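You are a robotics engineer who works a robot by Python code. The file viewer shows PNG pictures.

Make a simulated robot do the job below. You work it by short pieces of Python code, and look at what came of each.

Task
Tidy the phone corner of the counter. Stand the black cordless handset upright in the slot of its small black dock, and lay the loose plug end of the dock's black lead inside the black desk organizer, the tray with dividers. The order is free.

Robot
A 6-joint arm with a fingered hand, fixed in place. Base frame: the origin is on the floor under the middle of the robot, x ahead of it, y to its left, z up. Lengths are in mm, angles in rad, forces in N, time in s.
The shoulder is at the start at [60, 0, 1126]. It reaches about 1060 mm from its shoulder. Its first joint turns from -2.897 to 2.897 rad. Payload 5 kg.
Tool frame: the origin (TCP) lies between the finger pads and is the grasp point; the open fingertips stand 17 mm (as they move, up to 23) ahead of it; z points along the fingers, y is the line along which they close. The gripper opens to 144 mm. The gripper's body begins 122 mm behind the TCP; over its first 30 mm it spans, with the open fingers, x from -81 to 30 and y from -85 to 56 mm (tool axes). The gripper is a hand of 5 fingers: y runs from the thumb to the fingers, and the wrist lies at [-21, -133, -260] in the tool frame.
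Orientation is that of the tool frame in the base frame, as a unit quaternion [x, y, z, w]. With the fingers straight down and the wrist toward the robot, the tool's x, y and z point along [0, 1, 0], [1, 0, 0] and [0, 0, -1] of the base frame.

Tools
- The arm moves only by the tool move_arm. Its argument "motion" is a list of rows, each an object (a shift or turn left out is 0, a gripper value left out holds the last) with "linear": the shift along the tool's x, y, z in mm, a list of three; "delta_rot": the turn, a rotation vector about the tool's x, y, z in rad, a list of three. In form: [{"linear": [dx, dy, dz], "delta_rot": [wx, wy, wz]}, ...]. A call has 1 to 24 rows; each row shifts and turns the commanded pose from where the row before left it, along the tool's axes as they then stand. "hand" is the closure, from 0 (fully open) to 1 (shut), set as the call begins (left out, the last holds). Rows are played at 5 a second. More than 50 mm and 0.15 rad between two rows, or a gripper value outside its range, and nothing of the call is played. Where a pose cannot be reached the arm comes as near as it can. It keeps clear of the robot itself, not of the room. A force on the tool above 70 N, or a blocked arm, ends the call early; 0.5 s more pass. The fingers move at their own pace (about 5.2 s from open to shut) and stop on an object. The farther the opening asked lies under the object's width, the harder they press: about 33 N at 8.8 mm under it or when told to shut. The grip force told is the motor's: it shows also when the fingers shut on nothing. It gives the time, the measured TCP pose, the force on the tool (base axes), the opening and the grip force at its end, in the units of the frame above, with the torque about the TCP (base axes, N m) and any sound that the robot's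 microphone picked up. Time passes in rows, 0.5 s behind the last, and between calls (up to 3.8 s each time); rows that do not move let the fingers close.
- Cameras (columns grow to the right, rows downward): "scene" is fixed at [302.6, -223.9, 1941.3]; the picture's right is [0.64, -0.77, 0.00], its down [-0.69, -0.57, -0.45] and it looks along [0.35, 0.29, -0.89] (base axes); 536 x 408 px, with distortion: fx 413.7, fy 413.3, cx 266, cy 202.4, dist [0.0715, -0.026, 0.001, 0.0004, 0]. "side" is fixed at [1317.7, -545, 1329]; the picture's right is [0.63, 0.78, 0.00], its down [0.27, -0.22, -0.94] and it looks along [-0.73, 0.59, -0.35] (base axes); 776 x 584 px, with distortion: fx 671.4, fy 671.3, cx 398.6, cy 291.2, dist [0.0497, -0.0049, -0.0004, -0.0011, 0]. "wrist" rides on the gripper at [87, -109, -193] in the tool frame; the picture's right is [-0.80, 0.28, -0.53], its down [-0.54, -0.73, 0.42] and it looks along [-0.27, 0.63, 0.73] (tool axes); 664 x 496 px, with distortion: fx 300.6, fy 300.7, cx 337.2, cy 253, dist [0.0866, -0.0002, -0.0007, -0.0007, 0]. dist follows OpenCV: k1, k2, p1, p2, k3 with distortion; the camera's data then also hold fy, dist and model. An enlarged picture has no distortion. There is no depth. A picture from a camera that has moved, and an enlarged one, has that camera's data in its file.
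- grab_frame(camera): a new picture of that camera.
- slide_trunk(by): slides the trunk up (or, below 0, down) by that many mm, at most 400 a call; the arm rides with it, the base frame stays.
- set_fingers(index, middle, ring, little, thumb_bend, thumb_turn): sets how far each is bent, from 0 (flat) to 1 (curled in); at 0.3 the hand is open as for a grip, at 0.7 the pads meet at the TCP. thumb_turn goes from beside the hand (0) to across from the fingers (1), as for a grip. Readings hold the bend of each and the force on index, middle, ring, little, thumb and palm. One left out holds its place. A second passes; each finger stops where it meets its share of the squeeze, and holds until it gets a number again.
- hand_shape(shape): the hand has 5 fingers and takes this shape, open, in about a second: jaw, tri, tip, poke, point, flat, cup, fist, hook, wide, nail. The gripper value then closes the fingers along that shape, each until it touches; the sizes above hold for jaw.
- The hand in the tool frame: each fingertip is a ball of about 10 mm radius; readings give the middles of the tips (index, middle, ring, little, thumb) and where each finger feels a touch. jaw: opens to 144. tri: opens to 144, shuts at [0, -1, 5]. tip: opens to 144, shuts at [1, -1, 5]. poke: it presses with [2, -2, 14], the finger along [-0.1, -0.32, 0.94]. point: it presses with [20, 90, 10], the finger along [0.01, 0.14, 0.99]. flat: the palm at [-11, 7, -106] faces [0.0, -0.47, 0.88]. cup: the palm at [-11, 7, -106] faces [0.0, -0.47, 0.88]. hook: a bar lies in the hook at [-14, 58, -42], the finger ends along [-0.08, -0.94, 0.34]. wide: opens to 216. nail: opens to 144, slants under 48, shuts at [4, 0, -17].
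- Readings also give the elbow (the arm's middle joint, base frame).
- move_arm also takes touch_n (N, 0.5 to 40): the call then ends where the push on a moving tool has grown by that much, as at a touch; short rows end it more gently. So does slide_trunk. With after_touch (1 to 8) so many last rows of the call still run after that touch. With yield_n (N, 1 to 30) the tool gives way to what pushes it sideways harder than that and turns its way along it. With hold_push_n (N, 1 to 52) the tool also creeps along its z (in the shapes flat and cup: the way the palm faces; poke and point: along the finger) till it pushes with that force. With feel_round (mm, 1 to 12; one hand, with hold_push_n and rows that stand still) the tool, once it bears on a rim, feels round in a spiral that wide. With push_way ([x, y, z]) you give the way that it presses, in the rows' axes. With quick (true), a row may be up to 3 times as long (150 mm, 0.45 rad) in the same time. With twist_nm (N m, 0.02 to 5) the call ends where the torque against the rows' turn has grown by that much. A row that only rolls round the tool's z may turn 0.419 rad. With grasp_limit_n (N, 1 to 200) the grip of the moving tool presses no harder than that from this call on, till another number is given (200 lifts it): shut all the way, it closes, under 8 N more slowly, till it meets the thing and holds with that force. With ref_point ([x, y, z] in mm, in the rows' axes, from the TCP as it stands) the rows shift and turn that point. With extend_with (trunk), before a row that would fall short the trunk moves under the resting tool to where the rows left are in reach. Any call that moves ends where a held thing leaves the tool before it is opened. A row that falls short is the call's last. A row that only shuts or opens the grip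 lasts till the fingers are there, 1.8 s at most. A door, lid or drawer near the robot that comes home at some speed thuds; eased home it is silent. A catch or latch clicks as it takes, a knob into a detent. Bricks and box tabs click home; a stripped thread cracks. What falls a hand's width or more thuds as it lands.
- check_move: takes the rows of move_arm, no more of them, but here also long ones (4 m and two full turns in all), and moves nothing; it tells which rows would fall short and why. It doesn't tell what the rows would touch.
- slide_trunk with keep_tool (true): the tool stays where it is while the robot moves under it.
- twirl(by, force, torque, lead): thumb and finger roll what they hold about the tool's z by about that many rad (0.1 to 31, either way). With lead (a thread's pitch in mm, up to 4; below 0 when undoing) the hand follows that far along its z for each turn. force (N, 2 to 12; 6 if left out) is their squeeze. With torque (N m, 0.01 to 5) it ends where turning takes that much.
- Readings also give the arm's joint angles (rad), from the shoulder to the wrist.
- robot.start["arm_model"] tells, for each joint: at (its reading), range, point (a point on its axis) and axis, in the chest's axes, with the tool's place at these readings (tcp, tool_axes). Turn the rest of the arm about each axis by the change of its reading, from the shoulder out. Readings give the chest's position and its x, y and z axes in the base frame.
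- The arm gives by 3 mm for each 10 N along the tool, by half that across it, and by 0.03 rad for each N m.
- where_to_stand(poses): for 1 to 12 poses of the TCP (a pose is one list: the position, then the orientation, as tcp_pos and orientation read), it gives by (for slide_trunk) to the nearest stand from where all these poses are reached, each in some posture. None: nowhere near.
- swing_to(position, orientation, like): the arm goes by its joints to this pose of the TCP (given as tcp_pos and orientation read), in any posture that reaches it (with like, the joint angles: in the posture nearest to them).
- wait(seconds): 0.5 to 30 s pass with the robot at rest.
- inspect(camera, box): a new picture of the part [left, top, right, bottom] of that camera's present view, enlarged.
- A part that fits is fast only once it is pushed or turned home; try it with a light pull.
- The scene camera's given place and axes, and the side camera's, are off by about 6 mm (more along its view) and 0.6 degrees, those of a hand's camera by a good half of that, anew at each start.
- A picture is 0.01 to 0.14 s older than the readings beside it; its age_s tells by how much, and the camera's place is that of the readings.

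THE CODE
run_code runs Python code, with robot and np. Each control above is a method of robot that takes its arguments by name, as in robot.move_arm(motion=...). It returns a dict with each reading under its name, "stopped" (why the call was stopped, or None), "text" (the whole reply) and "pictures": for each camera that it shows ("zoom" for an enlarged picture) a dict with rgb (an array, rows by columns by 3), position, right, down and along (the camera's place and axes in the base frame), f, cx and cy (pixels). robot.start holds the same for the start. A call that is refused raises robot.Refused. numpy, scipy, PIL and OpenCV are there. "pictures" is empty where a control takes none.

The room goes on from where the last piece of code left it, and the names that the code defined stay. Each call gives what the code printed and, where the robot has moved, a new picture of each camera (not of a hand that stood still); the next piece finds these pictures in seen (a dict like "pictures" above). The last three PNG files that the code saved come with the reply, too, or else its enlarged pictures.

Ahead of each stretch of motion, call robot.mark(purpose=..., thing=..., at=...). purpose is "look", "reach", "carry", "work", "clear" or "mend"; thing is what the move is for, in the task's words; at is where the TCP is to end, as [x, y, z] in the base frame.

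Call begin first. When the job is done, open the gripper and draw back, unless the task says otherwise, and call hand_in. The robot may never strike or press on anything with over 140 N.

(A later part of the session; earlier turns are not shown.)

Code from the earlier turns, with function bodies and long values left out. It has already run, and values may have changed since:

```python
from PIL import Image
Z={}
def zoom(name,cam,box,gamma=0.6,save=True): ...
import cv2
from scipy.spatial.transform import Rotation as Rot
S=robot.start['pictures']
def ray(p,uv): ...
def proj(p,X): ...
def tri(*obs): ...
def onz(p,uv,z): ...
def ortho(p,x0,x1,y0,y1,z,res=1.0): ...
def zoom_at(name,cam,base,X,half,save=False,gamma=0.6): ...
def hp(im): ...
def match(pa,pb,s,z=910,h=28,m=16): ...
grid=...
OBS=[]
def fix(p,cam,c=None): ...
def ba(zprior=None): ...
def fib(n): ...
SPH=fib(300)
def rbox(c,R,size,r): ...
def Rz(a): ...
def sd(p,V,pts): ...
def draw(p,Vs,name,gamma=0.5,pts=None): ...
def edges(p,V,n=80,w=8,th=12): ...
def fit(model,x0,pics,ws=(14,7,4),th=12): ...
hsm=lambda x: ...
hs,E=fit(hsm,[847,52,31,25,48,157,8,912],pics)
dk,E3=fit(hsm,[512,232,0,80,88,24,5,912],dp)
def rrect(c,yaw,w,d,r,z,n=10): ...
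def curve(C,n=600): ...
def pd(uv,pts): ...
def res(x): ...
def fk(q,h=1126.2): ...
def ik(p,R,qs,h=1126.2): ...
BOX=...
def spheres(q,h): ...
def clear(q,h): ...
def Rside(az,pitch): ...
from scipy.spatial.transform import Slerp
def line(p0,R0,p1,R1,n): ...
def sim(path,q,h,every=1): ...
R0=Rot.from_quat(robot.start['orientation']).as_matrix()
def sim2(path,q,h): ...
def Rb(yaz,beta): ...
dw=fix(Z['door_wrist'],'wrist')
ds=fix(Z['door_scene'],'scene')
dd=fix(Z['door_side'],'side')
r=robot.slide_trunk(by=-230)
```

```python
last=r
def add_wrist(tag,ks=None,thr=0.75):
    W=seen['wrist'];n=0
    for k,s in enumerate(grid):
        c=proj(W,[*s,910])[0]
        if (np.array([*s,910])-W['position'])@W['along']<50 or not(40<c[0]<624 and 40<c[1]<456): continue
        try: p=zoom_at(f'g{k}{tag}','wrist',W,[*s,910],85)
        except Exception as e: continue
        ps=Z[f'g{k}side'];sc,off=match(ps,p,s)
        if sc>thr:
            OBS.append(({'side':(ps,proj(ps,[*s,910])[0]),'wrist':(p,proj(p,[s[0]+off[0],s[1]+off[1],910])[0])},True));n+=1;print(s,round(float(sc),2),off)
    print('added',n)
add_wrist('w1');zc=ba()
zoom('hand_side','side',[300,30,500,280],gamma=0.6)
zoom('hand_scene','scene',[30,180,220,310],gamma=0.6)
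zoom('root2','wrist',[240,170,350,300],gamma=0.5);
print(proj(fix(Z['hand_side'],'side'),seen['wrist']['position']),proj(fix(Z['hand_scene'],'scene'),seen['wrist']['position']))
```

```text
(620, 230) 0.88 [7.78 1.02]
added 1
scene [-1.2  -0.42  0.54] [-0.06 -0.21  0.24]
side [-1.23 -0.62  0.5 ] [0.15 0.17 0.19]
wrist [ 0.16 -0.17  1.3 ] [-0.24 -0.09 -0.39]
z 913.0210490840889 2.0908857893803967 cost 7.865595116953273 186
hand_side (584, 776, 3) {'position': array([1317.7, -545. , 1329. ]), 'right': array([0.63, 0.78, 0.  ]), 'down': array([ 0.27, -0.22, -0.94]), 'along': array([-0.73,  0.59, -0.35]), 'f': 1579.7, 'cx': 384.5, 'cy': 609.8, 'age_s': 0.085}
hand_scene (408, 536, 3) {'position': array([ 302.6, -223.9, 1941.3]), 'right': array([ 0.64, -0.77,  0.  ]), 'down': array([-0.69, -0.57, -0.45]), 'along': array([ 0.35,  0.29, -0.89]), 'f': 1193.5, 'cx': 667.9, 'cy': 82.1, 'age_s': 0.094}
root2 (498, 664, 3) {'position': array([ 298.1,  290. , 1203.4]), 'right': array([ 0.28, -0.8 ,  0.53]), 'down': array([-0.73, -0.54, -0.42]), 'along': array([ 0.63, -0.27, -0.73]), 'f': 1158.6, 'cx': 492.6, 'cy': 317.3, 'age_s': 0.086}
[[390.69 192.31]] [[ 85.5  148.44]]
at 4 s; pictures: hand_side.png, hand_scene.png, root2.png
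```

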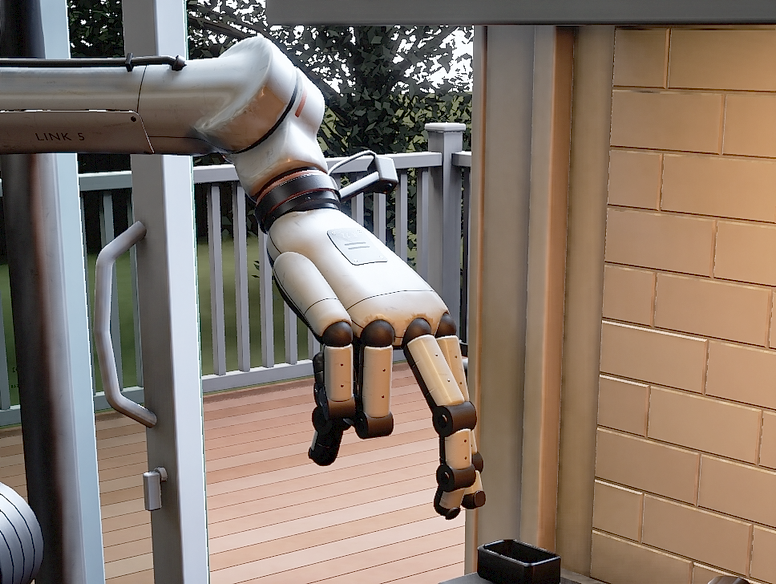

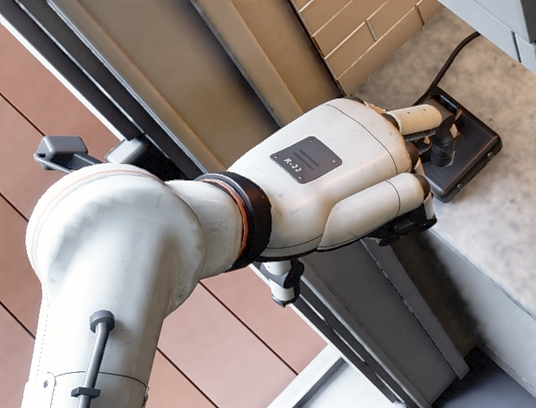

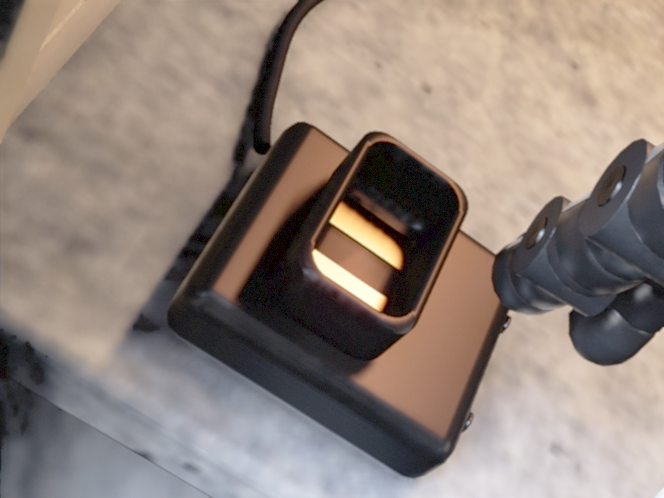

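```python
print('root',tri((fix(Z['root2'],'wrist'),(262,148)),(fix(Z['root_wrist'],'wrist'),(225,305))))
from scipy.interpolate import PchipInterpolator
from scipy.spatial.transform import RotationSpline
def pose(r=None):
    r=r or last;return np.array(r['tcp_pos'],float),Rot.from_quat(r['orientation']).as_matrix()
def smooth(way,step=35,rstep=0.11,start=None,ease=True,nmin=2):
    W=[start or pose()]+[(np.array(p,float),R) for p,R in way]
    d=[max(np.linalg.norm(b[0]-a[0])/step,Rot.from_matrix(a[1].T@b[1]).magnitude()/rstep,1e-3) for a,b in zip(W,W[1:])]
    t=np.r_[0,np.cumsum(d)];P=PchipInterpolator(t,np.array([w[0] for w in W]));sl=Slerp(t,Rot.from_matrix([w[1] for w in W]))
    n=max(nmin,int(np.ceil(t[-1]))+(2 if ease else 0));w=np.ones(n)
    if ease and n>=5: w[0]=.4;w[1]=.8;w[-1]=.25;w[-2]=.6
    u=np.minimum(np.cumsum(w)/w.sum()*t[-1],t[-1])
    return [(P(x),sl(x).as_matrix()) for x in u]
def rows(path,start=None):
    p,R=start or pose();out=[]
    for p2,R2 in path:
        out.append({'linear':[float(v) for v in R.T@(p2-p)],'delta_rot':[float(v) for v in Rot.from_matrix(R.T@R2).as_rotvec()]});p,R=p2,R2
    return out
def test(path):
    sim2(path,np.array(last['joint angles']),last['chest position'][2]);m=rows(path)
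    print(len(m),'rows, max',max(np.linalg.norm(x['linear']) for x in m),max(np.linalg.norm(x['delta_rot']) for x in m));print(robot.check_move(motion=m[:24])['text'][-300:])
def show(r):
    for k in ['stopped','time_s','tcp_pos','orientation','force','torque','gripper_width','grip_force','finger forces','fingertips','joint angles','chest position']: print(k,r.get(k))
    for l in r['text'].split('\n'):
        if l.split(':')[0] not in r: print('  >',l)
    for k in r:
        if k not in robot.start and k!='pictures': print('  +',k,r[k])
def go(path,extra=0,**kw):
    global last
    last=robot.move_arm(motion=rows(path)+[{}]*extra,**kw);show(last);return last
Rd=Rb(0,8)
path=smooth([([475,214,1005],Rb(0,6)),([506,218,985],Rd),([509.8,224,942],Rd)],step=25)
test(path)
go(path,hand=0.24);
```

```text
root (array([540.08, 278.32, 922.93]), array([0.09, 0.09]))
   start [-0.68 -0.47  2.03 -0.79  1.27  0.44] end [-0.48 -0.25  2.05 -0.5   0.85  0.45] min|q6| 0.85 maxq7 0.45 maxq4 2.05 minq4 1.96 dq 0.07 err 0.0 {'cab': (89, 'wrist'), 'wall': (2, 'cam'), 'counter': (85, 'thumbb'), 'oven': (420, 'kn'), 'tiles': (43, 'cam')}
9 rows, max 23.249230460992965 0.03213408647683217
every row is in reach
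fingertips at the last pose, as now bent (base frame): [[592.0, 236.0, 938.0], [593.0, 212.0, 933.0], [501.0, 176.0, 1014.0], [499.0, 159.0, 1021.0], [428.0, 223.0, 938.0]]
stopped None
time_s 7.0
tcp_pos [511.0, 223.9, 941.9]
orientation [0.705, 0.706, 0.047, -0.049]
force [-0.7, 0.3, -0.5]
torque [0.02, 0.0, 0.0]
gripper_width 110.3
grip_force 0.0
finger forces [0.0, 0.0, 0.1, 0.0, 0.0, 0.1]
fingertips [[12.0, 64.6, 5.9], [-12.9, 64.9, 5.6], [-35.9, -10.0, -79.4], [-51.7, -12.4, -87.3], [0.1, -66.1, 5.8]]
joint angles [-0.482, -0.253, 0.0, 2.046, -0.497, 0.853, 0.447]
chest position [0.6, 0.9, 896.5]
  + joints allow a turn about the tool's z of [2.269, -2.269]
at 7 s; pictures: scene, wrist, side
```

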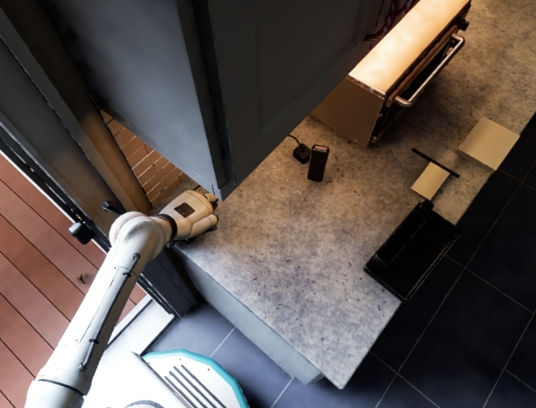

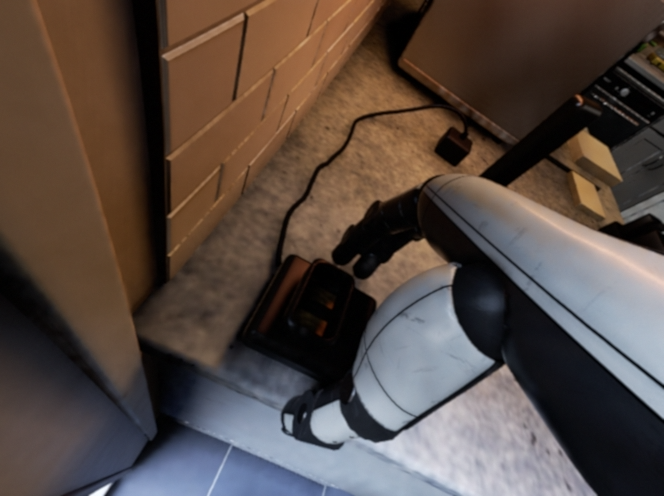

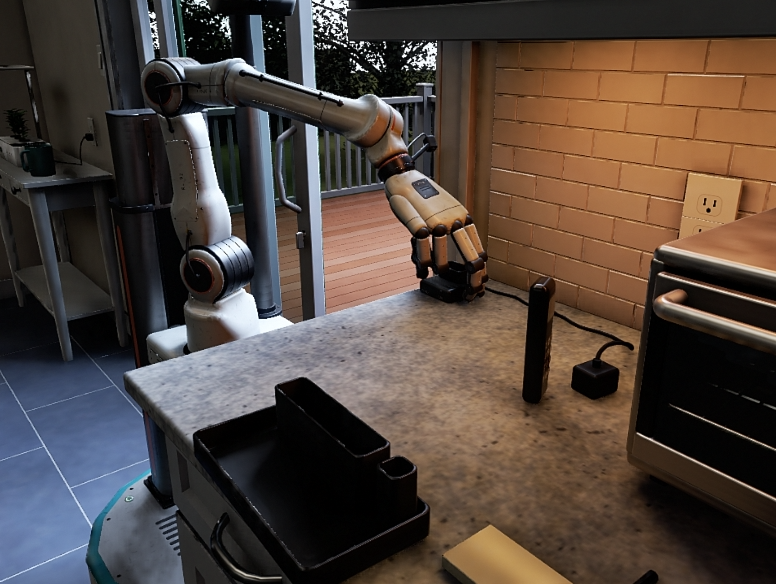

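```python
def tips(r=None):
    r=r or last;p,R=pose(r);return np.array(r['fingertips'])@R.T+p
print(tips())
grid+= [(600,180),(660,190),(580,240),(720,170),(660,240)]
for k,s in enumerate(grid):
    if f'g{k}side' not in Z: zoom_at(f'g{k}side','side',S['side'],[*s,910],85)
add_wrist('w2',thr=0.65);zc=ba()
p=fix(zoom_at('t','side',S['side'],[510,225,950],100),'side')
draw(p,[t+10*SPH for t in tips()[[0,1,4]]]+[hsm(dk)],'a')
p=fix(zoom_at('t2','wrist',seen['wrist'],[510,235,935],100),'wrist')
draw(p,[t+10*SPH for t in tips()[[0,1,4]]]+[hsm(dk),rrect([509.8,240.3],0,59,37,9,961)],'b');
```

```text
[[ 575.57  236.69  937.5 ]
 [ 575.9   211.98  934.43]
 [ 501.28  177.56 1015.73]
 [ 498.92  160.83 1021.43]
 [ 444.88  224.68  936.35]]
(950, -90) 0.69 [ 8.82 -7.85]
(780, 225) 0.67 [ 8.84 -0.94]
added 2
scene [-1.3  -0.69 -1.05] [-0.03 -0.26  0.22]
side [ 0.28 -0.38 -1.28] [0.14 0.16 0.18]
wrist [-1.36 -0.58 -0.24] [-0.19 -0.11 -0.41]
z 911.992068259709 1.747175342571263 cost 10.15823324512975 198
at 7 s; pictures: a.png, b.png
```

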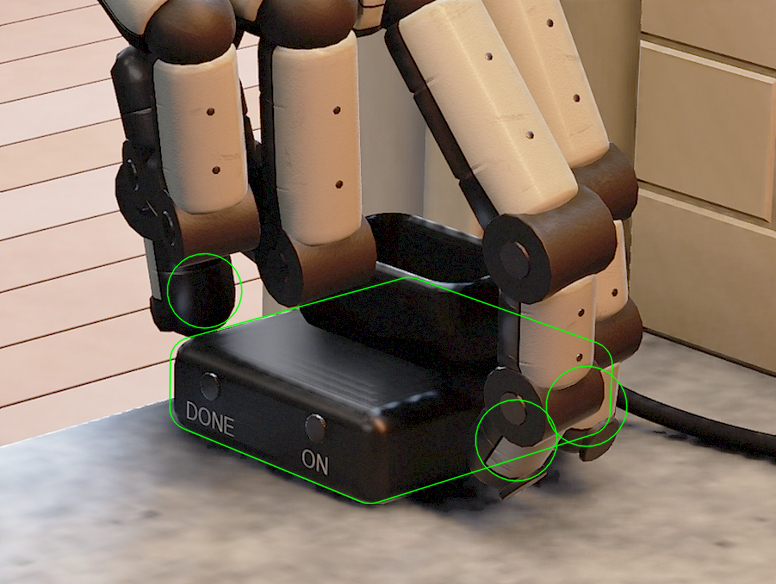

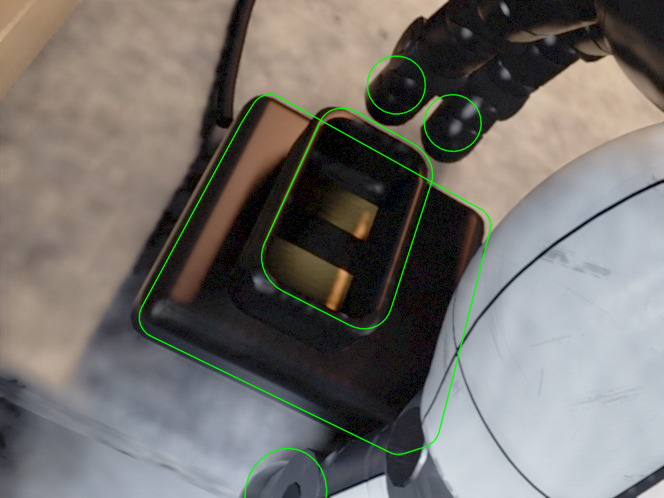

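```python
del OBS[-2];zc=ba()
robot.mark(purpose='reach',thing='dock',at=[510,224,940])
go([(np.array([510,224,940.]),Rd)],extra=6,hand=0.52,grasp_limit_n=15);print(tips())
p=fix(zoom_at('t','side',S['side'],[510,225,950],100),'side')
draw(p,[t+10*SPH for t in tips()[[0,1,4]]]+[hsm(dk)],'a');
```

```text
scene [-1.42 -0.52 -0.33] [-0.03 -0.26  0.23]
side [ 0.09 -0.38 -0.41] [0.13 0.17 0.18]
wrist [-1.23 -0.63  0.06] [-0.21 -0.13 -0.4 ]
z 911.955323165101 1.7864874517445954 cost 10.062199842091633 192
stopped None
time_s 8.9
tcp_pos [509.4, 223.5, 937.2]
orientation [0.704, 0.706, 0.052, -0.047]
force [0.2, 0.1, -0.5]
torque [0.01, -0.05, 0.0]
gripper_width 72.7
grip_force 14.5
finger forces [7.8, 7.5, 0.1, 0.0, 14.7, 0.0]
fingertips [[11.8, 45.7, 6.0], [-12.3, 46.0, 5.8], [-34.8, -8.9, -89.2], [-51.7, -9.4, -98.1], [0.2, -49.8, 3.6]]
joint angles [-0.482, -0.262, 0.0, 2.061, -0.497, 0.834, 0.459]
chest position [0.7, 0.9, 896.5]
  + mean force [0.37, -0.02, -0.2]
  + touch [[11.0, 39.1, 6.8], [-11.9, 38.2, 6.0], None, None, [0.0, -42.6, 3.4]]
  + joints allow a turn about the tool's z of [2.269, -2.269]
[[ 555.1   236.13  933.24]
 [ 555.48  212.24  930.07]
 [ 500.    176.56 1020.6 ]
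 [ 499.5   158.58 1027.04]
 [ 459.63  224.09  933.3 ]]
at 9 s; pictures: scene, wrist, side, a.png
```

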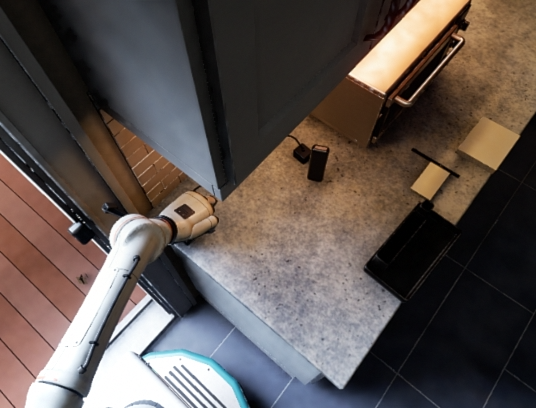

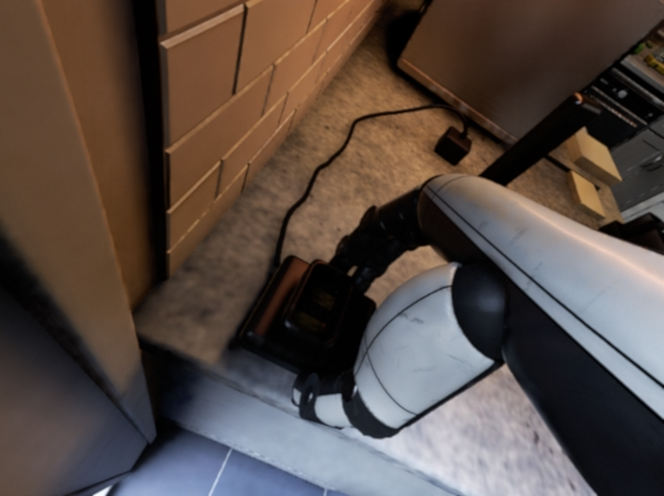

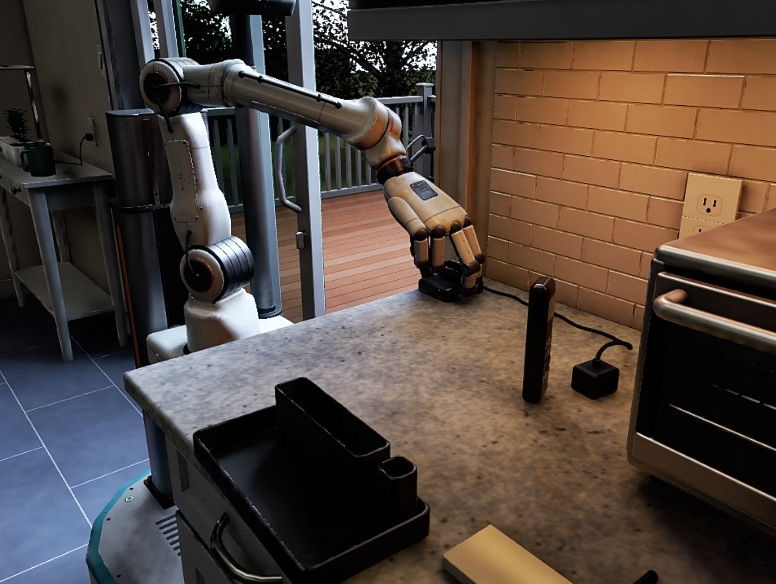

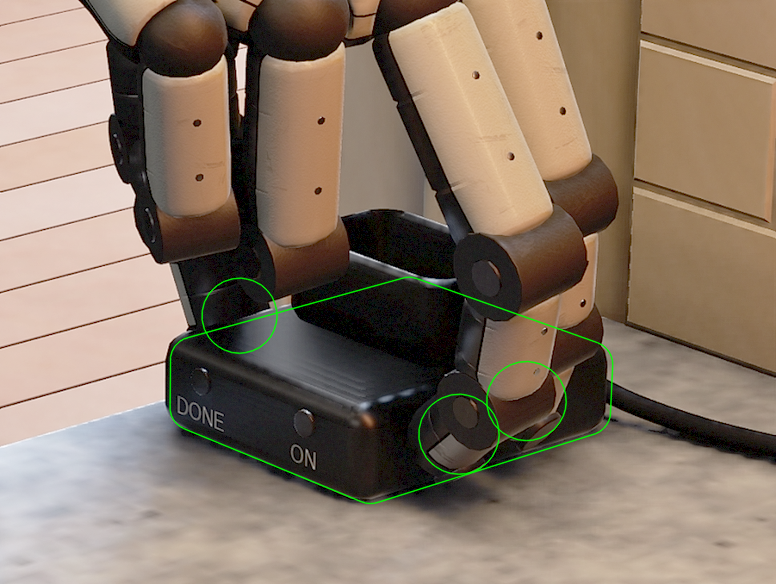

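```python
old=fix(Z['t2'],'wrist')
p=fix(zoom_at('t3','wrist',seen['wrist'],[510,235,935],100),'wrist')
ims=[ortho(q,490,600,235,310,923,0.2) for q in [old,p]]
im=((np.hstack(ims)/255)**0.5*255).astype(np.uint8)
for k in range(2):
    for x in range(500,600,10):
        for y in range(240,310,10): cv2.circle(im,(k*550+(x-490)*5,(310-y)*5),1,(0,255,0),-1)
Image.fromarray(im).save('a.png')
```

```text
at 9 s; pictures: a.png
```

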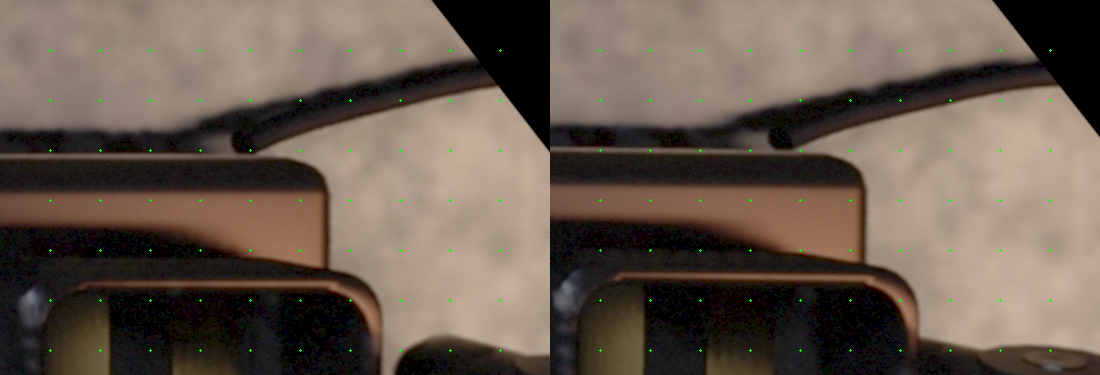

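```python
robot.mark(purpose='work',thing='dock (slide it a little so that its lead reaches the desk organizer)',at=[524,183,938])
path=smooth([([523.6,183.2,938.5],Rb(-23.5,8))],step=8,rstep=0.07)
go(path,touch_n=10)
def dockfit(x0,cams=('side','scene','wrist'),save=True):
    pics=[fix(zoom_at('d'+c,c,seen[c] if c!='wrist' else robot.grab_frame(camera='wrist')['pictures']['wrist'],[x0[0],x0[1],935],85),c) for c in cams]
    m=lambda x:hsm([x[0],x[1],x[2],dk[3],dk[4],dk[5],dk[6],x[3]])
    x,E=fit(m,[*x0,912.5],pics,ws=(18,8,4))
    cc=x[:2]+(Rz(x[2])@[0,8.2,0])[:2]
    for p,e,n in zip(pics,E,'abc'): draw(p,[m(x),rrect(cc,x[2],59,37,9,x[3]+48)],n,pts=e)
    return x,cc
dk0,_=fit(hsm,dk,[fix(Z['dock_side'],'side'),fix(Z['dock_scene'],'scene'),fix(Z['dock_wrist'],'wrist')])
x,cc=dockfit([525,192,-23.5]);print(x,cc,np.linalg.norm(x[:2]-dk0[:2]))
```

```text
stopped None
time_s 11.3
tcp_pos [524.5, 182.4, 939.6]
orientation [0.836, 0.545, 0.058, -0.041]
force [-0.8, 0.0, 0.3]
torque [-0.02, 0.0, 0.03]
gripper_width 72.7
grip_force 13.7
finger forces [6.5, 7.3, 0.0, 0.0, 14.8, 0.0]
fingertips [[12.0, 46.1, 5.7], [-12.3, 46.0, 5.8], [-35.9, -6.7, -92.1], [-52.7, -7.9, -99.8], [0.2, -49.8, 3.6]]
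joint angles [-0.52, -0.227, 0.0, 2.023, -0.838, 1.066, 0.942]
chest position [0.6, 0.9, 896.5]
  + touch [[12.3, 37.5, 6.0], [-12.6, 38.3, 6.1], None, None, [-0.4, -42.4, 4.0]]
  + joints allow a turn about the tool's z of [2.269, -0.524]
[509.65 233.67  -0.03  79.65  88.95  25.2    5.93 912.67] med 0.11704227350740948 178
[524.36 194.95 -23.32 912.18] med 0.15532924263180348 68
[524.36 194.95 -23.32 912.18] [527.6  202.48] 41.41678840652292
at 11 s; pictures: scene, wrist, side, a.png, b.png, c.png
```

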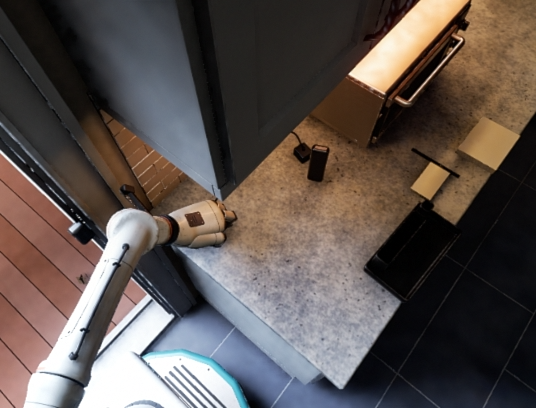

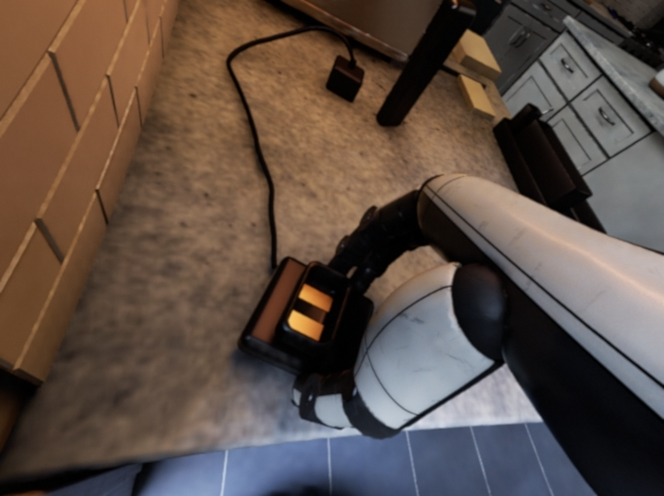

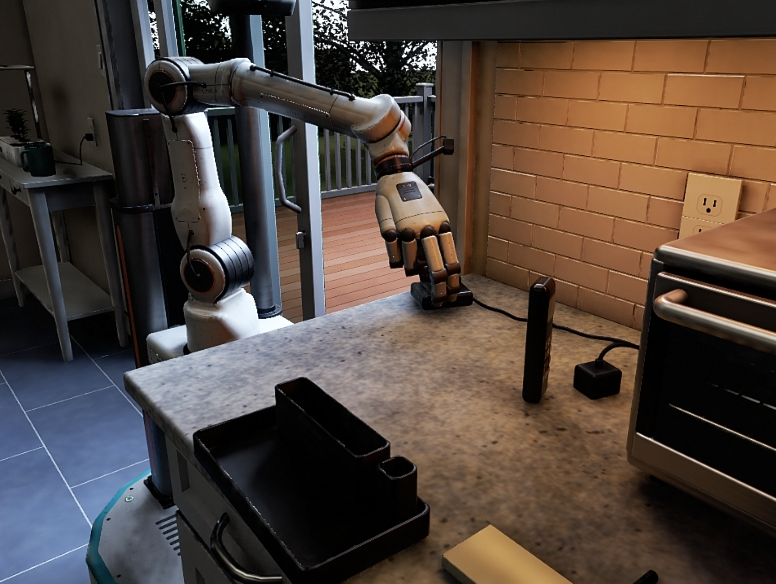

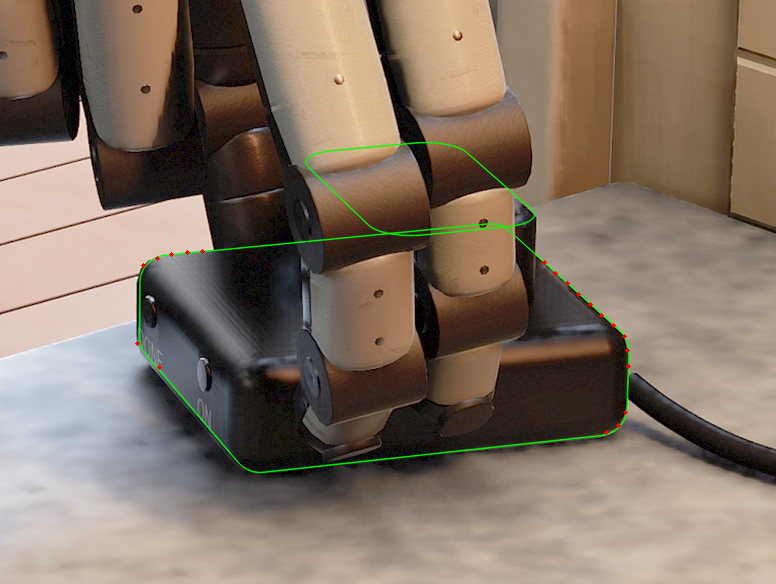

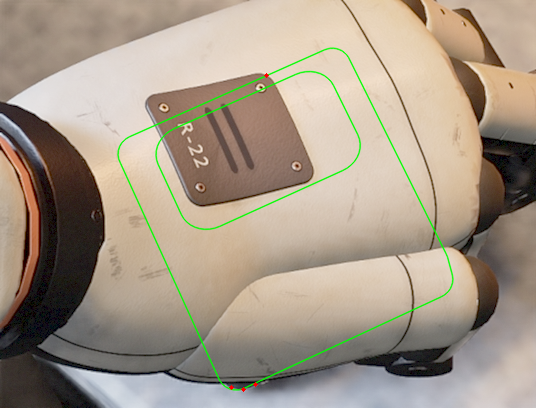

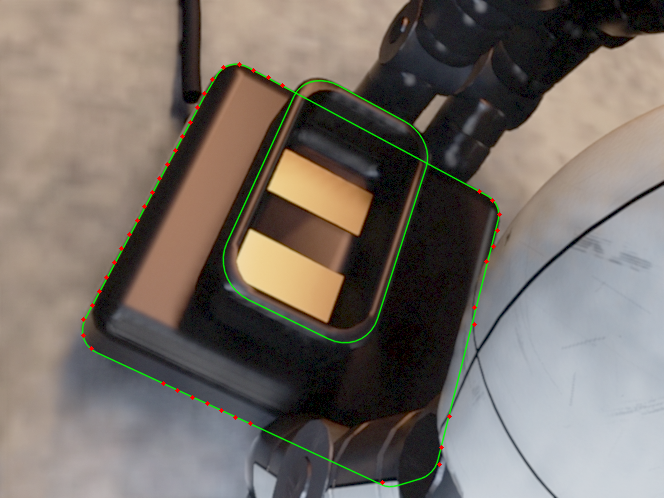

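```python
grid+= [(780,40),(790,-40),(690,-10),(680,90)]
for k,s in enumerate(grid):
    if f'g{k}side' not in Z: zoom_at(f'g{k}side','side',S['side'],[*s,910],85)
add_wrist('w3',thr=0.72);zc=ba()
q=np.array(last['joint angles']);h=last['chest position'][2];P_,R_,pts=fk(q,h);print(P_,last['tcp_pos'],pts[5])
for c,n in [('side','a'),('scene','b')]:
    p=fix(zoom_at('t',c,S[c],pts[5]+[20,0,-40],230),c);draw(p,[c_+r_*SPH for c_,r_,n_ in spheres(q,h) if n_ in('wrist','cam','flange','hand','kn')],n,0.7)
pics=[fix(zoom_at('hsA2','side',S['side'],[849,51,990],125),'side'),fix(zoom_at('hsS2','scene',S['scene'],[849,51,990],95),'scene'),fix(zoom_at('hsW2','wrist',seen['wrist'],[849,51,990],150),'wrist')]
hs,E=fit(hsm,hs,pics);draw(pics[2],[hsm(hs)],'c',pts=E[2])
RA=Rb(hs[2],-60)
path=smooth([([526,180,1000],Rb(-21,4)),([590,150,1030],Rb(-6,-16)),([720,118,1045],Rb(14,-44)),([822,112,1052],Rb(hs[2],-58))],step=35,rstep=0.1)
test(path)
```

```text
(850, -60) 0.89 [ 9.07 -8.02]
(950, -90) 0.88 [ 13.27 -10.74]
(780, 40) 0.91 [ 7.1 -3.8]
added 3
scene [-0.43 -0.52  1.59] [ 0.   -0.24  0.22]
side [ 0.93  0.26 -0.67] [0.13 0.15 0.19]
wrist [ 0.4  -1.82  2.05] [-0.26 -0.19 -0.39]
z 911.9473227129585 1.7773667507612485 cost 12.803023313117558 210
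[522.83 182.81 941.73] [524.5, 182.4, 939.6] [ 378.37  182.73 1196.83]
[848.66  55.97  24.56  24.23  45.64 154.81   9.76 912.18] med 0.1597797932439824 198
   start [-0.52 -0.22  1.98 -0.84  1.11  0.89] end [-0.42  0.47  1.17 -1.33  1.03 -0.21] min|q6| 1.03 maxq7 0.89 maxq4 1.98 minq4 1.17 dq 0.11 err 0.0 {'cab': (-12, 'wrist'), 'wall': (-6, 'cam'), 'counter': (99, 'thumbb'), 'oven': (137, 'kn'), 'tiles': (6, 'cam')}
18 rows, max 32.8582397109229 0.094242145799465
every row is in reach
fingertips at the last pose, as now bent (base frame): [[862.0, 134.0, 1040.0], [868.0, 121.0, 1059.0], [790.0, 163.0, 1132.0], [790.0, 161.0, 1150.0], [777.0, 89.0, 1050.0]]
at 11 s; pictures: scene, wrist, side, a.png, b.png, c.png
```

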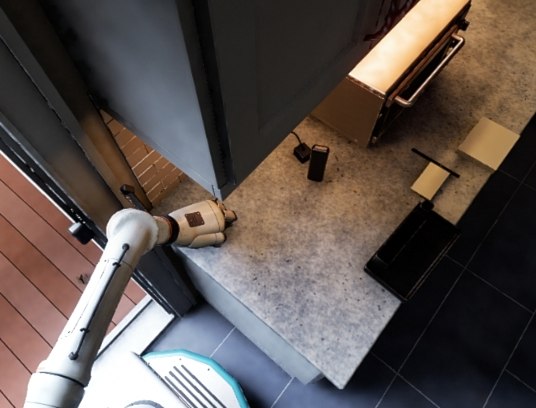

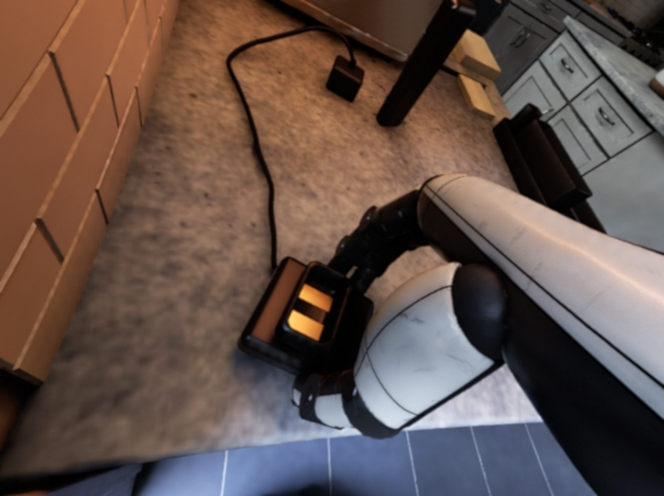

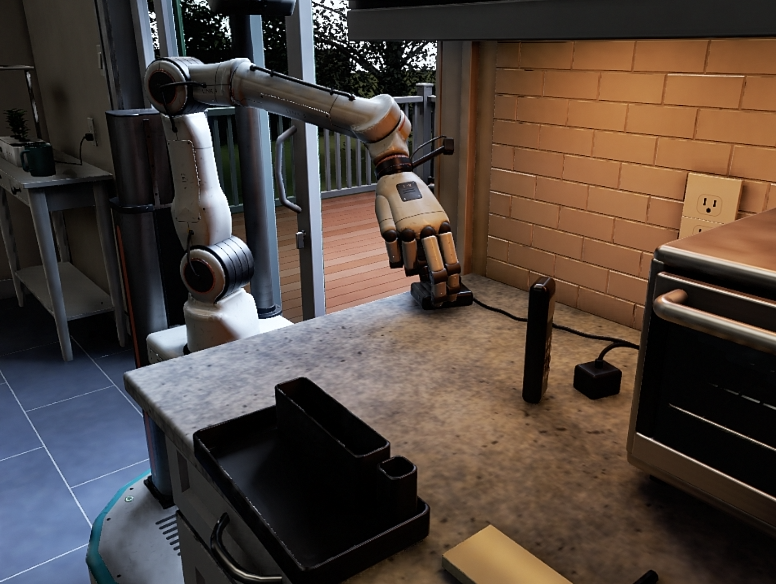

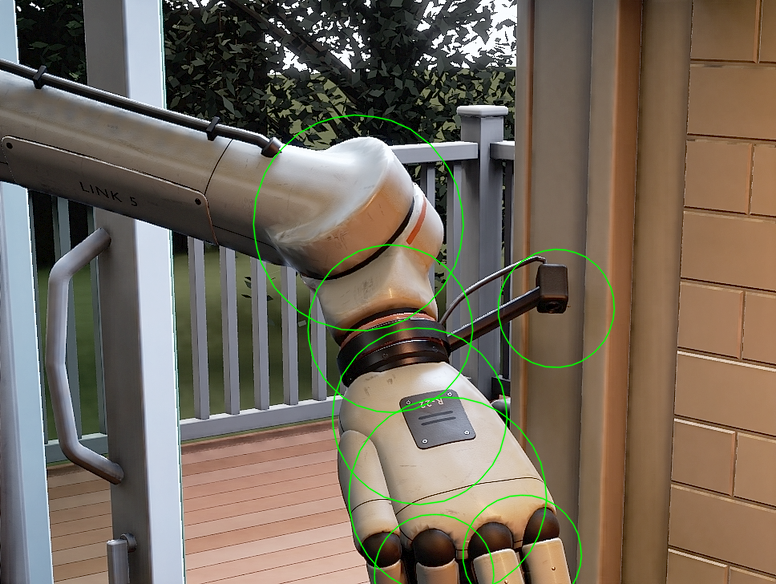

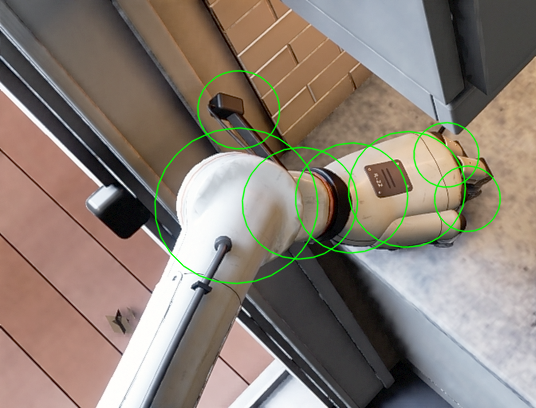

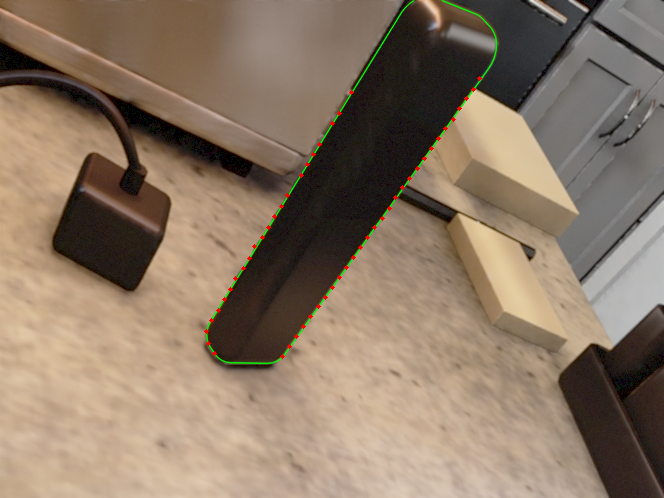

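```python
path=smooth([([521,170,972],Rb(-23,8)),([550,118,992],Rb(-14,-4)),([640,85,1000],Rb(6,-32)),([745,96,1022],Rb(19,-52)),([824,108,1048],Rb(hs[2],-59))],step=35,rstep=0.1)
test(path)
for p,R in path[:8]: print(np.round(p),np.round(np.array([[12,58,10],[-12,58,10],[0,-59,10]])@R.T+p).tolist())
```

```text
start [-0.51 -0.24  2.   -0.83  1.09  0.9 ] end [-0.42  0.47  1.19 -1.36  1.02 -0.19] min|q6| 1.02 maxq7 0.90 maxq4 2.00 minq4 1.19 dq 0.15 err 0.0 {'cab': (27, 'wrist'), 'wall': (14, 'cam'), 'counter': (98, 'thumbb'), 'oven': (135, 'kn'), 'tiles': (29, 'cam')}
19 rows, max 33.227864655196015 0.09475374871169438
every row is in reach
fingertips at the last pose, as now bent (base frame): [[864.0, 129.0, 1035.0], [870.0, 117.0, 1056.0], [792.0, 161.0, 1127.0], [792.0, 159.0, 1145.0], [779.0, 85.0, 1046.0]]
[522. 178. 955.] [[581.0, 167.0, 946.0], [571.0, 145.0, 943.0], [469.0, 203.0, 945.0]]
[521. 168. 974.] [[580.0, 158.0, 966.0], [571.0, 136.0, 962.0], [467.0, 192.0, 964.0]]
[529. 147. 984.] [[587.0, 140.0, 975.0], [580.0, 118.0, 974.0], [473.0, 167.0, 974.0]]
[542. 126. 990.] [[601.0, 122.0, 980.0], [594.0, 99.0, 980.0], [485.0, 142.0, 980.0]]
[555. 115. 993.] [[614.0, 112.0, 982.0], [608.0, 89.0, 984.0], [497.0, 127.0, 983.0]]
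[567. 106. 994.] [[626.0, 107.0, 983.0], [622.0, 83.0, 988.0], [509.0, 115.0, 984.0]]
[580.  99. 996.] [[639.0, 102.0, 984.0], [636.0, 79.0, 990.0], [521.0, 103.0, 985.0]]
[593.  93. 996.] [[652.0, 98.0, 984.0], [650.0, 75.0, 992.0], [534.0, 93.0, 986.0]]
at 11 s; pictures: scene, wrist, side
```

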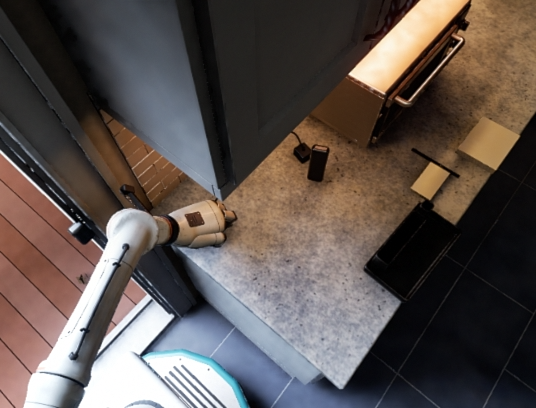

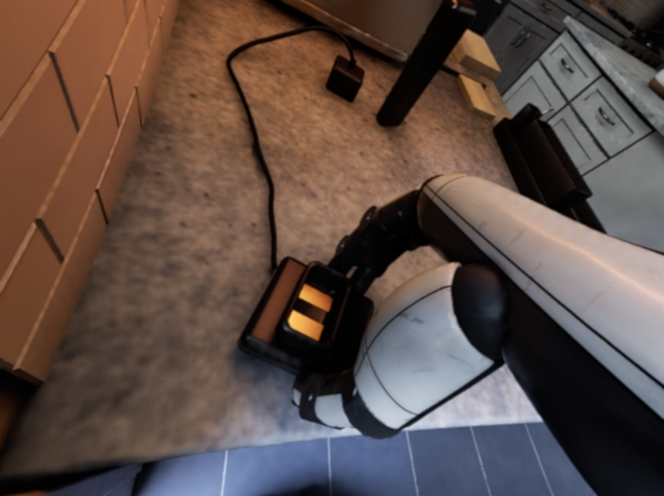

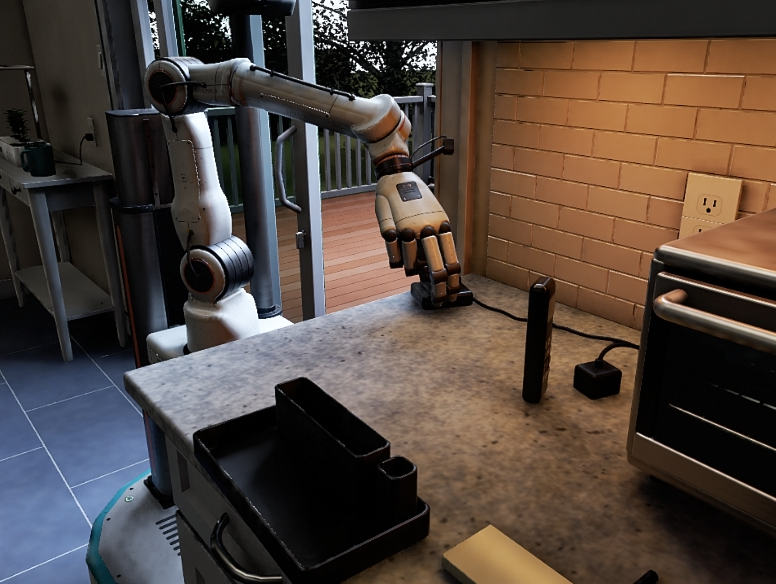

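```python
robot.mark(purpose='clear',thing='dock',at=[520,165,976])
path=[pose()]*3+smooth([([523,179,956],Rb(-23.5,8)),([520,165,976],Rb(-23,8))],step=15,ease=False)
go(path,hand=0.33)
robot.mark(purpose='reach',thing='handset',at=[845,63,1030])
path=smooth([([550,116,992],Rb(-14,-4)),([640,85,1000],Rb(6,-32)),([745,104,1022],Rb(19,-52)),([823,112,1048],Rb(hs[2],-60))],step=35,rstep=0.1)
sim2(path,np.array(last['joint angles']),last['chest position'][2])
go(path,hand=0.56)
x,cc=dockfit([524,195,-23.5],cams=('side','scene'));print(x,cc)
```

```text
stopped None
time_s 13.8
tcp_pos [518.9, 165.8, 977.1]
orientation [0.831, 0.553, 0.058, -0.037]
force [-0.1, 0.3, -0.8]
torque [0.01, -0.03, 0.03]
gripper_width 97.7
grip_force 0.1
finger forces [0.0, 0.0, 0.1, 0.0, 0.0, 0.0]
fingertips [[12.3, 57.9, 5.6], [-11.9, 58.3, 5.5], [-36.0, -10.3, -78.6], [-52.2, -11.9, -87.9], [0.0, -60.1, 4.3]]
joint angles [-0.483, -0.276, 0.0, 1.979, -0.81, 1.129, 0.81]
chest position [0.5, 0.7, 896.5]
  + joints allow a turn about the tool's z of [1.92, -2.618]
   start [-0.46 -0.26  1.96 -0.81  1.14  0.75] end [-0.43  0.47  1.19 -1.39  1.03 -0.18] min|q6| 1.03 maxq7 0.75 maxq4 1.96 minq4 1.19 dq 0.13 err 0.0 {'cab': (27, 'wrist'), 'wall': (31, 'cam'), 'counter': (122, 'cam'), 'oven': (137, 'kn'), 'tiles': (25, 'wrist')}
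stopped None
time_s 18.4
tcp_pos [824.0, 109.5, 1048.6]
orientation [0.47, 0.727, -0.272, 0.42]
force [0.1, 0.1, 0.4]
torque [-0.01, 0.01, 0.0]
gripper_width 63.3
grip_force 0.0
finger forces [0.0, 0.0, 0.0, 0.0, 0.0, 0.0]
fingertips [[11.7, 42.3, 5.4], [-12.9, 42.5, 4.8], [-36.0, -10.3, -78.6], [-51.2, -12.1, -88.1], [-0.5, -42.6, 3.0]]
joint angles [-0.426, 0.468, 0.0, 1.192, -1.386, 1.035, -0.178]
chest position [1.8, 1.1, 897.2]
  + joints allow a turn about the tool's z of [1.745, -0.698]
[526.68 193.25 -23.19 912.33] med 0.09768303982088605 107
[526.68 193.25 -23.19 912.33] [529.91 200.79]
at 18 s; pictures: scene, wrist, side, a.png, b.png
```

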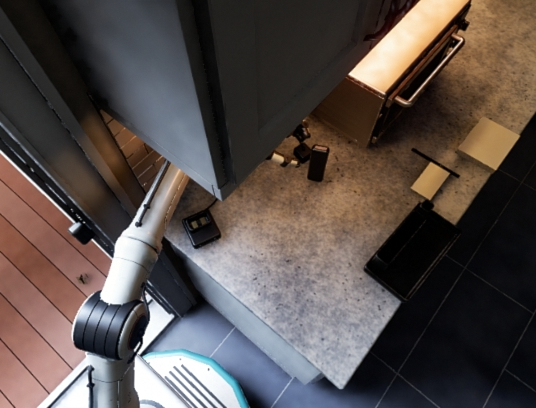

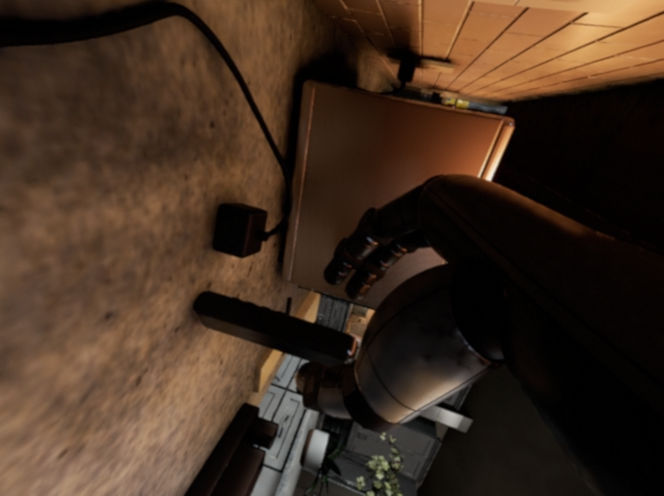

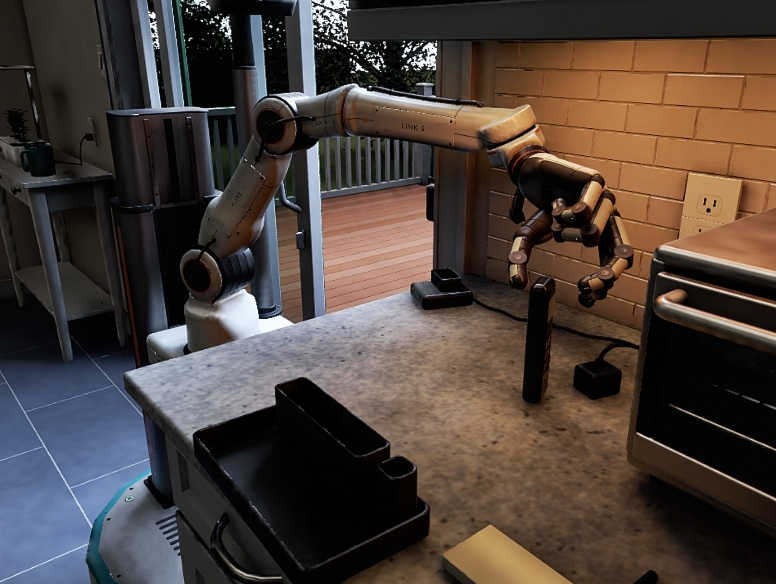

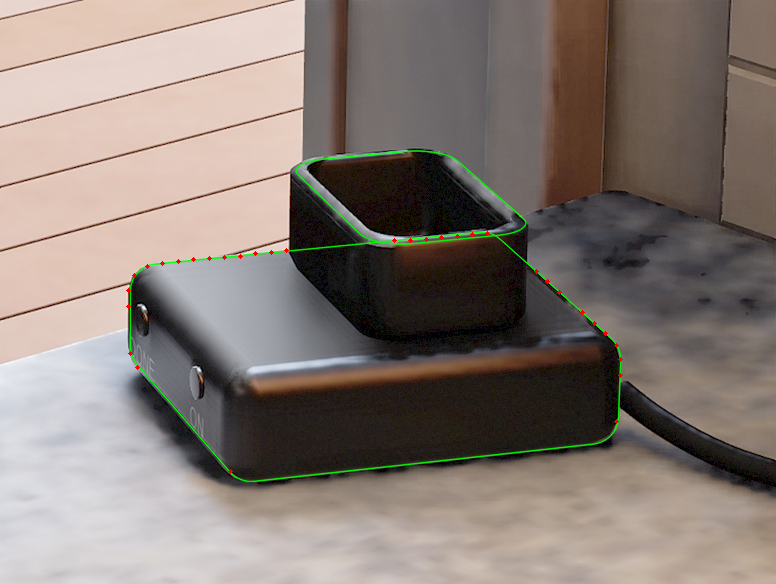

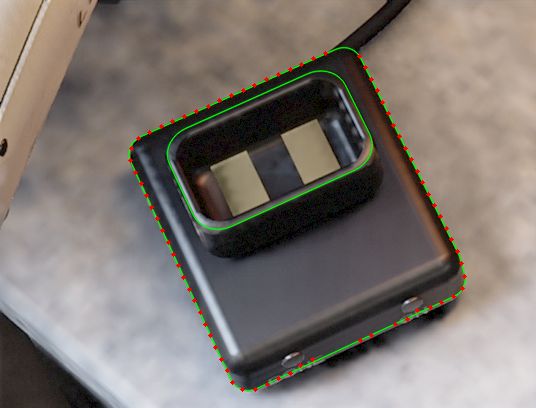

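```python
grid+= [(790,150),(760,70),(700,60),(810,190),(740,130)]
for k,s in enumerate(grid):
    if f'g{k}side' not in Z: zoom_at(f'g{k}side','side',S['side'],[*s,910],85)
add_wrist('w4',thr=0.7);zc=ba()
pics=[fix(Z['hsA2'],'side'),fix(Z['hsS2'],'scene'),fix(zoom_at('hsW3','wrist',seen['wrist'],[849,55,990],125),'wrist')]
hs,E=fit(hsm,hs,pics[:2]);draw(pics[2],[hsm(hs)]+[t+10*SPH for t in tips()[[0,1,4]]],'a',0.45)
p=fix(zoom_at('t','side',S['side'],[840,80,1040],120),'side');draw(p,[hsm(hs)]+[t+10*SPH for t in tips()],'b')
n_=Rz(hs[2])[:,0]
def onplane(p,uv,c,n):
    o,d=ray(p,uv);return o+d*((c-o)@n)/(d@n)
c_=np.array([hs[0],hs[1],1000])+12*n_
print([onplane(fix(Z['hsA'],'side'),uv,c_,n_) for uv in [(429,145),(424,222),(418,300),(410,445)]])
dk0,_=fit(hsm,dk,[fix(Z['dock_side'],'side'),fix(Z['dock_scene'],'scene')])
m=lambda x:hsm([x[0],x[1],x[2],dk[3],dk[4],dk[5],dk[6],x[3]])
dk1,_=fit(m,x,[fix(Z['dside'],'side'),fix(Z['dscene'],'scene')]);print(np.linalg.norm(dk1[:2]-dk0[:2]))
```

```text
(850, -60) 0.88 [ 7.92 -8.05]
(780, 40) 0.89 [ 5.63 -4.78]
(790, -40) 0.87 [ 5.61 -6.49]
(760, 70) 0.82 [ 4.99 -3.93]
added 4
scene [-1.74 -1.48  1.31] [ 0.03 -0.22  0.29]
side [ 0.8  -2.1   0.79] [0.14 0.22 0.21]
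wrist [ 0.42 -3.74  0.8 ] [-0.3  -0.17 -0.33]
z 914.302495228681 0.7071716041937723 cost 15.423981607881073 234
[848.11  56.79  24.48  23.56  45.44 153.75   8.8  915.14] med 0.1076257946104894 144
[array([ 864.72,   49.27, 1049.66]), array([ 864.03,   50.79, 1023.36]), array([863.85,  51.18, 996.53]), array([861.64,  56.03, 942.72])]
[511.91 233.57  -0.09  79.44  90.96  28.44   7.38 912.08] med 0.09373034248628002 117
[527.24 195.2  -23.29 913.14] med 0.1088639638960553 108
41.315537574490484
at 18 s; pictures: a.png, b.png
```

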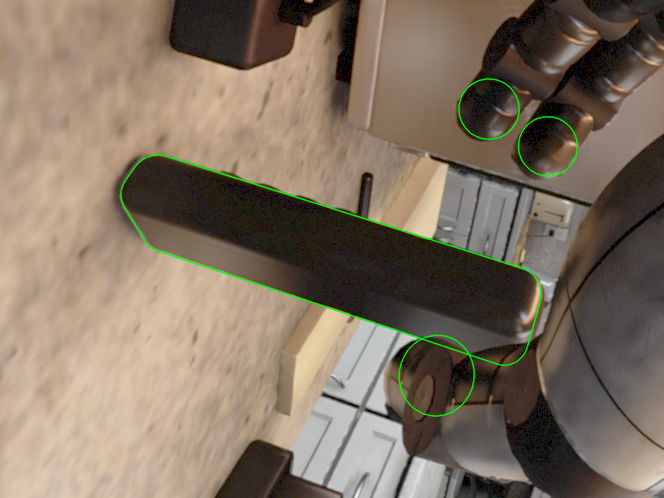

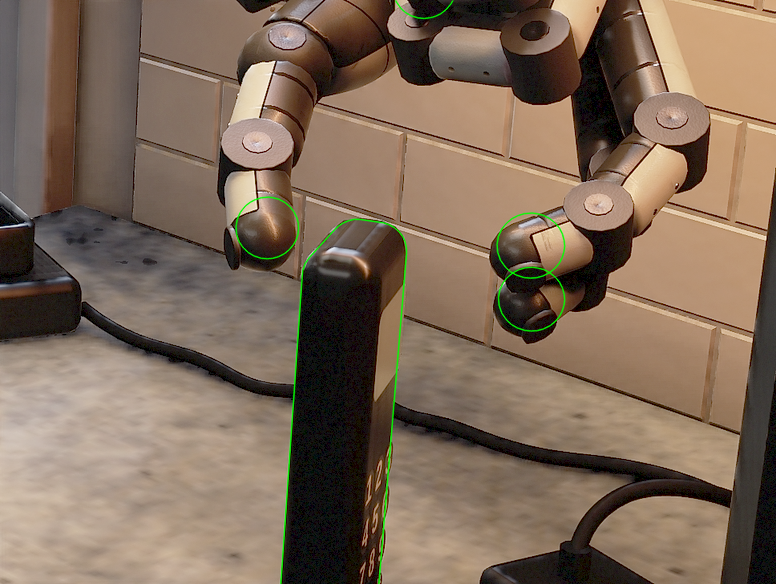

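```python
P1=np.array([406.7,203.4,1010.8]);hsd=fix(Z['hand_side'],'side')
for uv,xx in [((376,436),-38),((362,425),-48),((338,419),-60)]:
    X=onplane(hsd,uv,P1+R0@[xx,0,0],R0[:,0]);print(R0.T@(X-P1))
RA=Rb(hs[2],-60);G=np.array([hs[0],hs[1],1031])-6*RA[:,2];print(G)
V=(hsm(hs)-G)@RA;print('handset nearest to palm',V[V[:,2].argmin()])
```

```text
[-38.    30.75 -38.24]
[-48.    26.95 -47.31]
[-60.    13.97 -51.22]
[ 845.96   61.52 1034.  ]
handset nearest to palm [-17.86   2.89 -29.39]
at 18 s; pictures: none, as the robot has not moved
```

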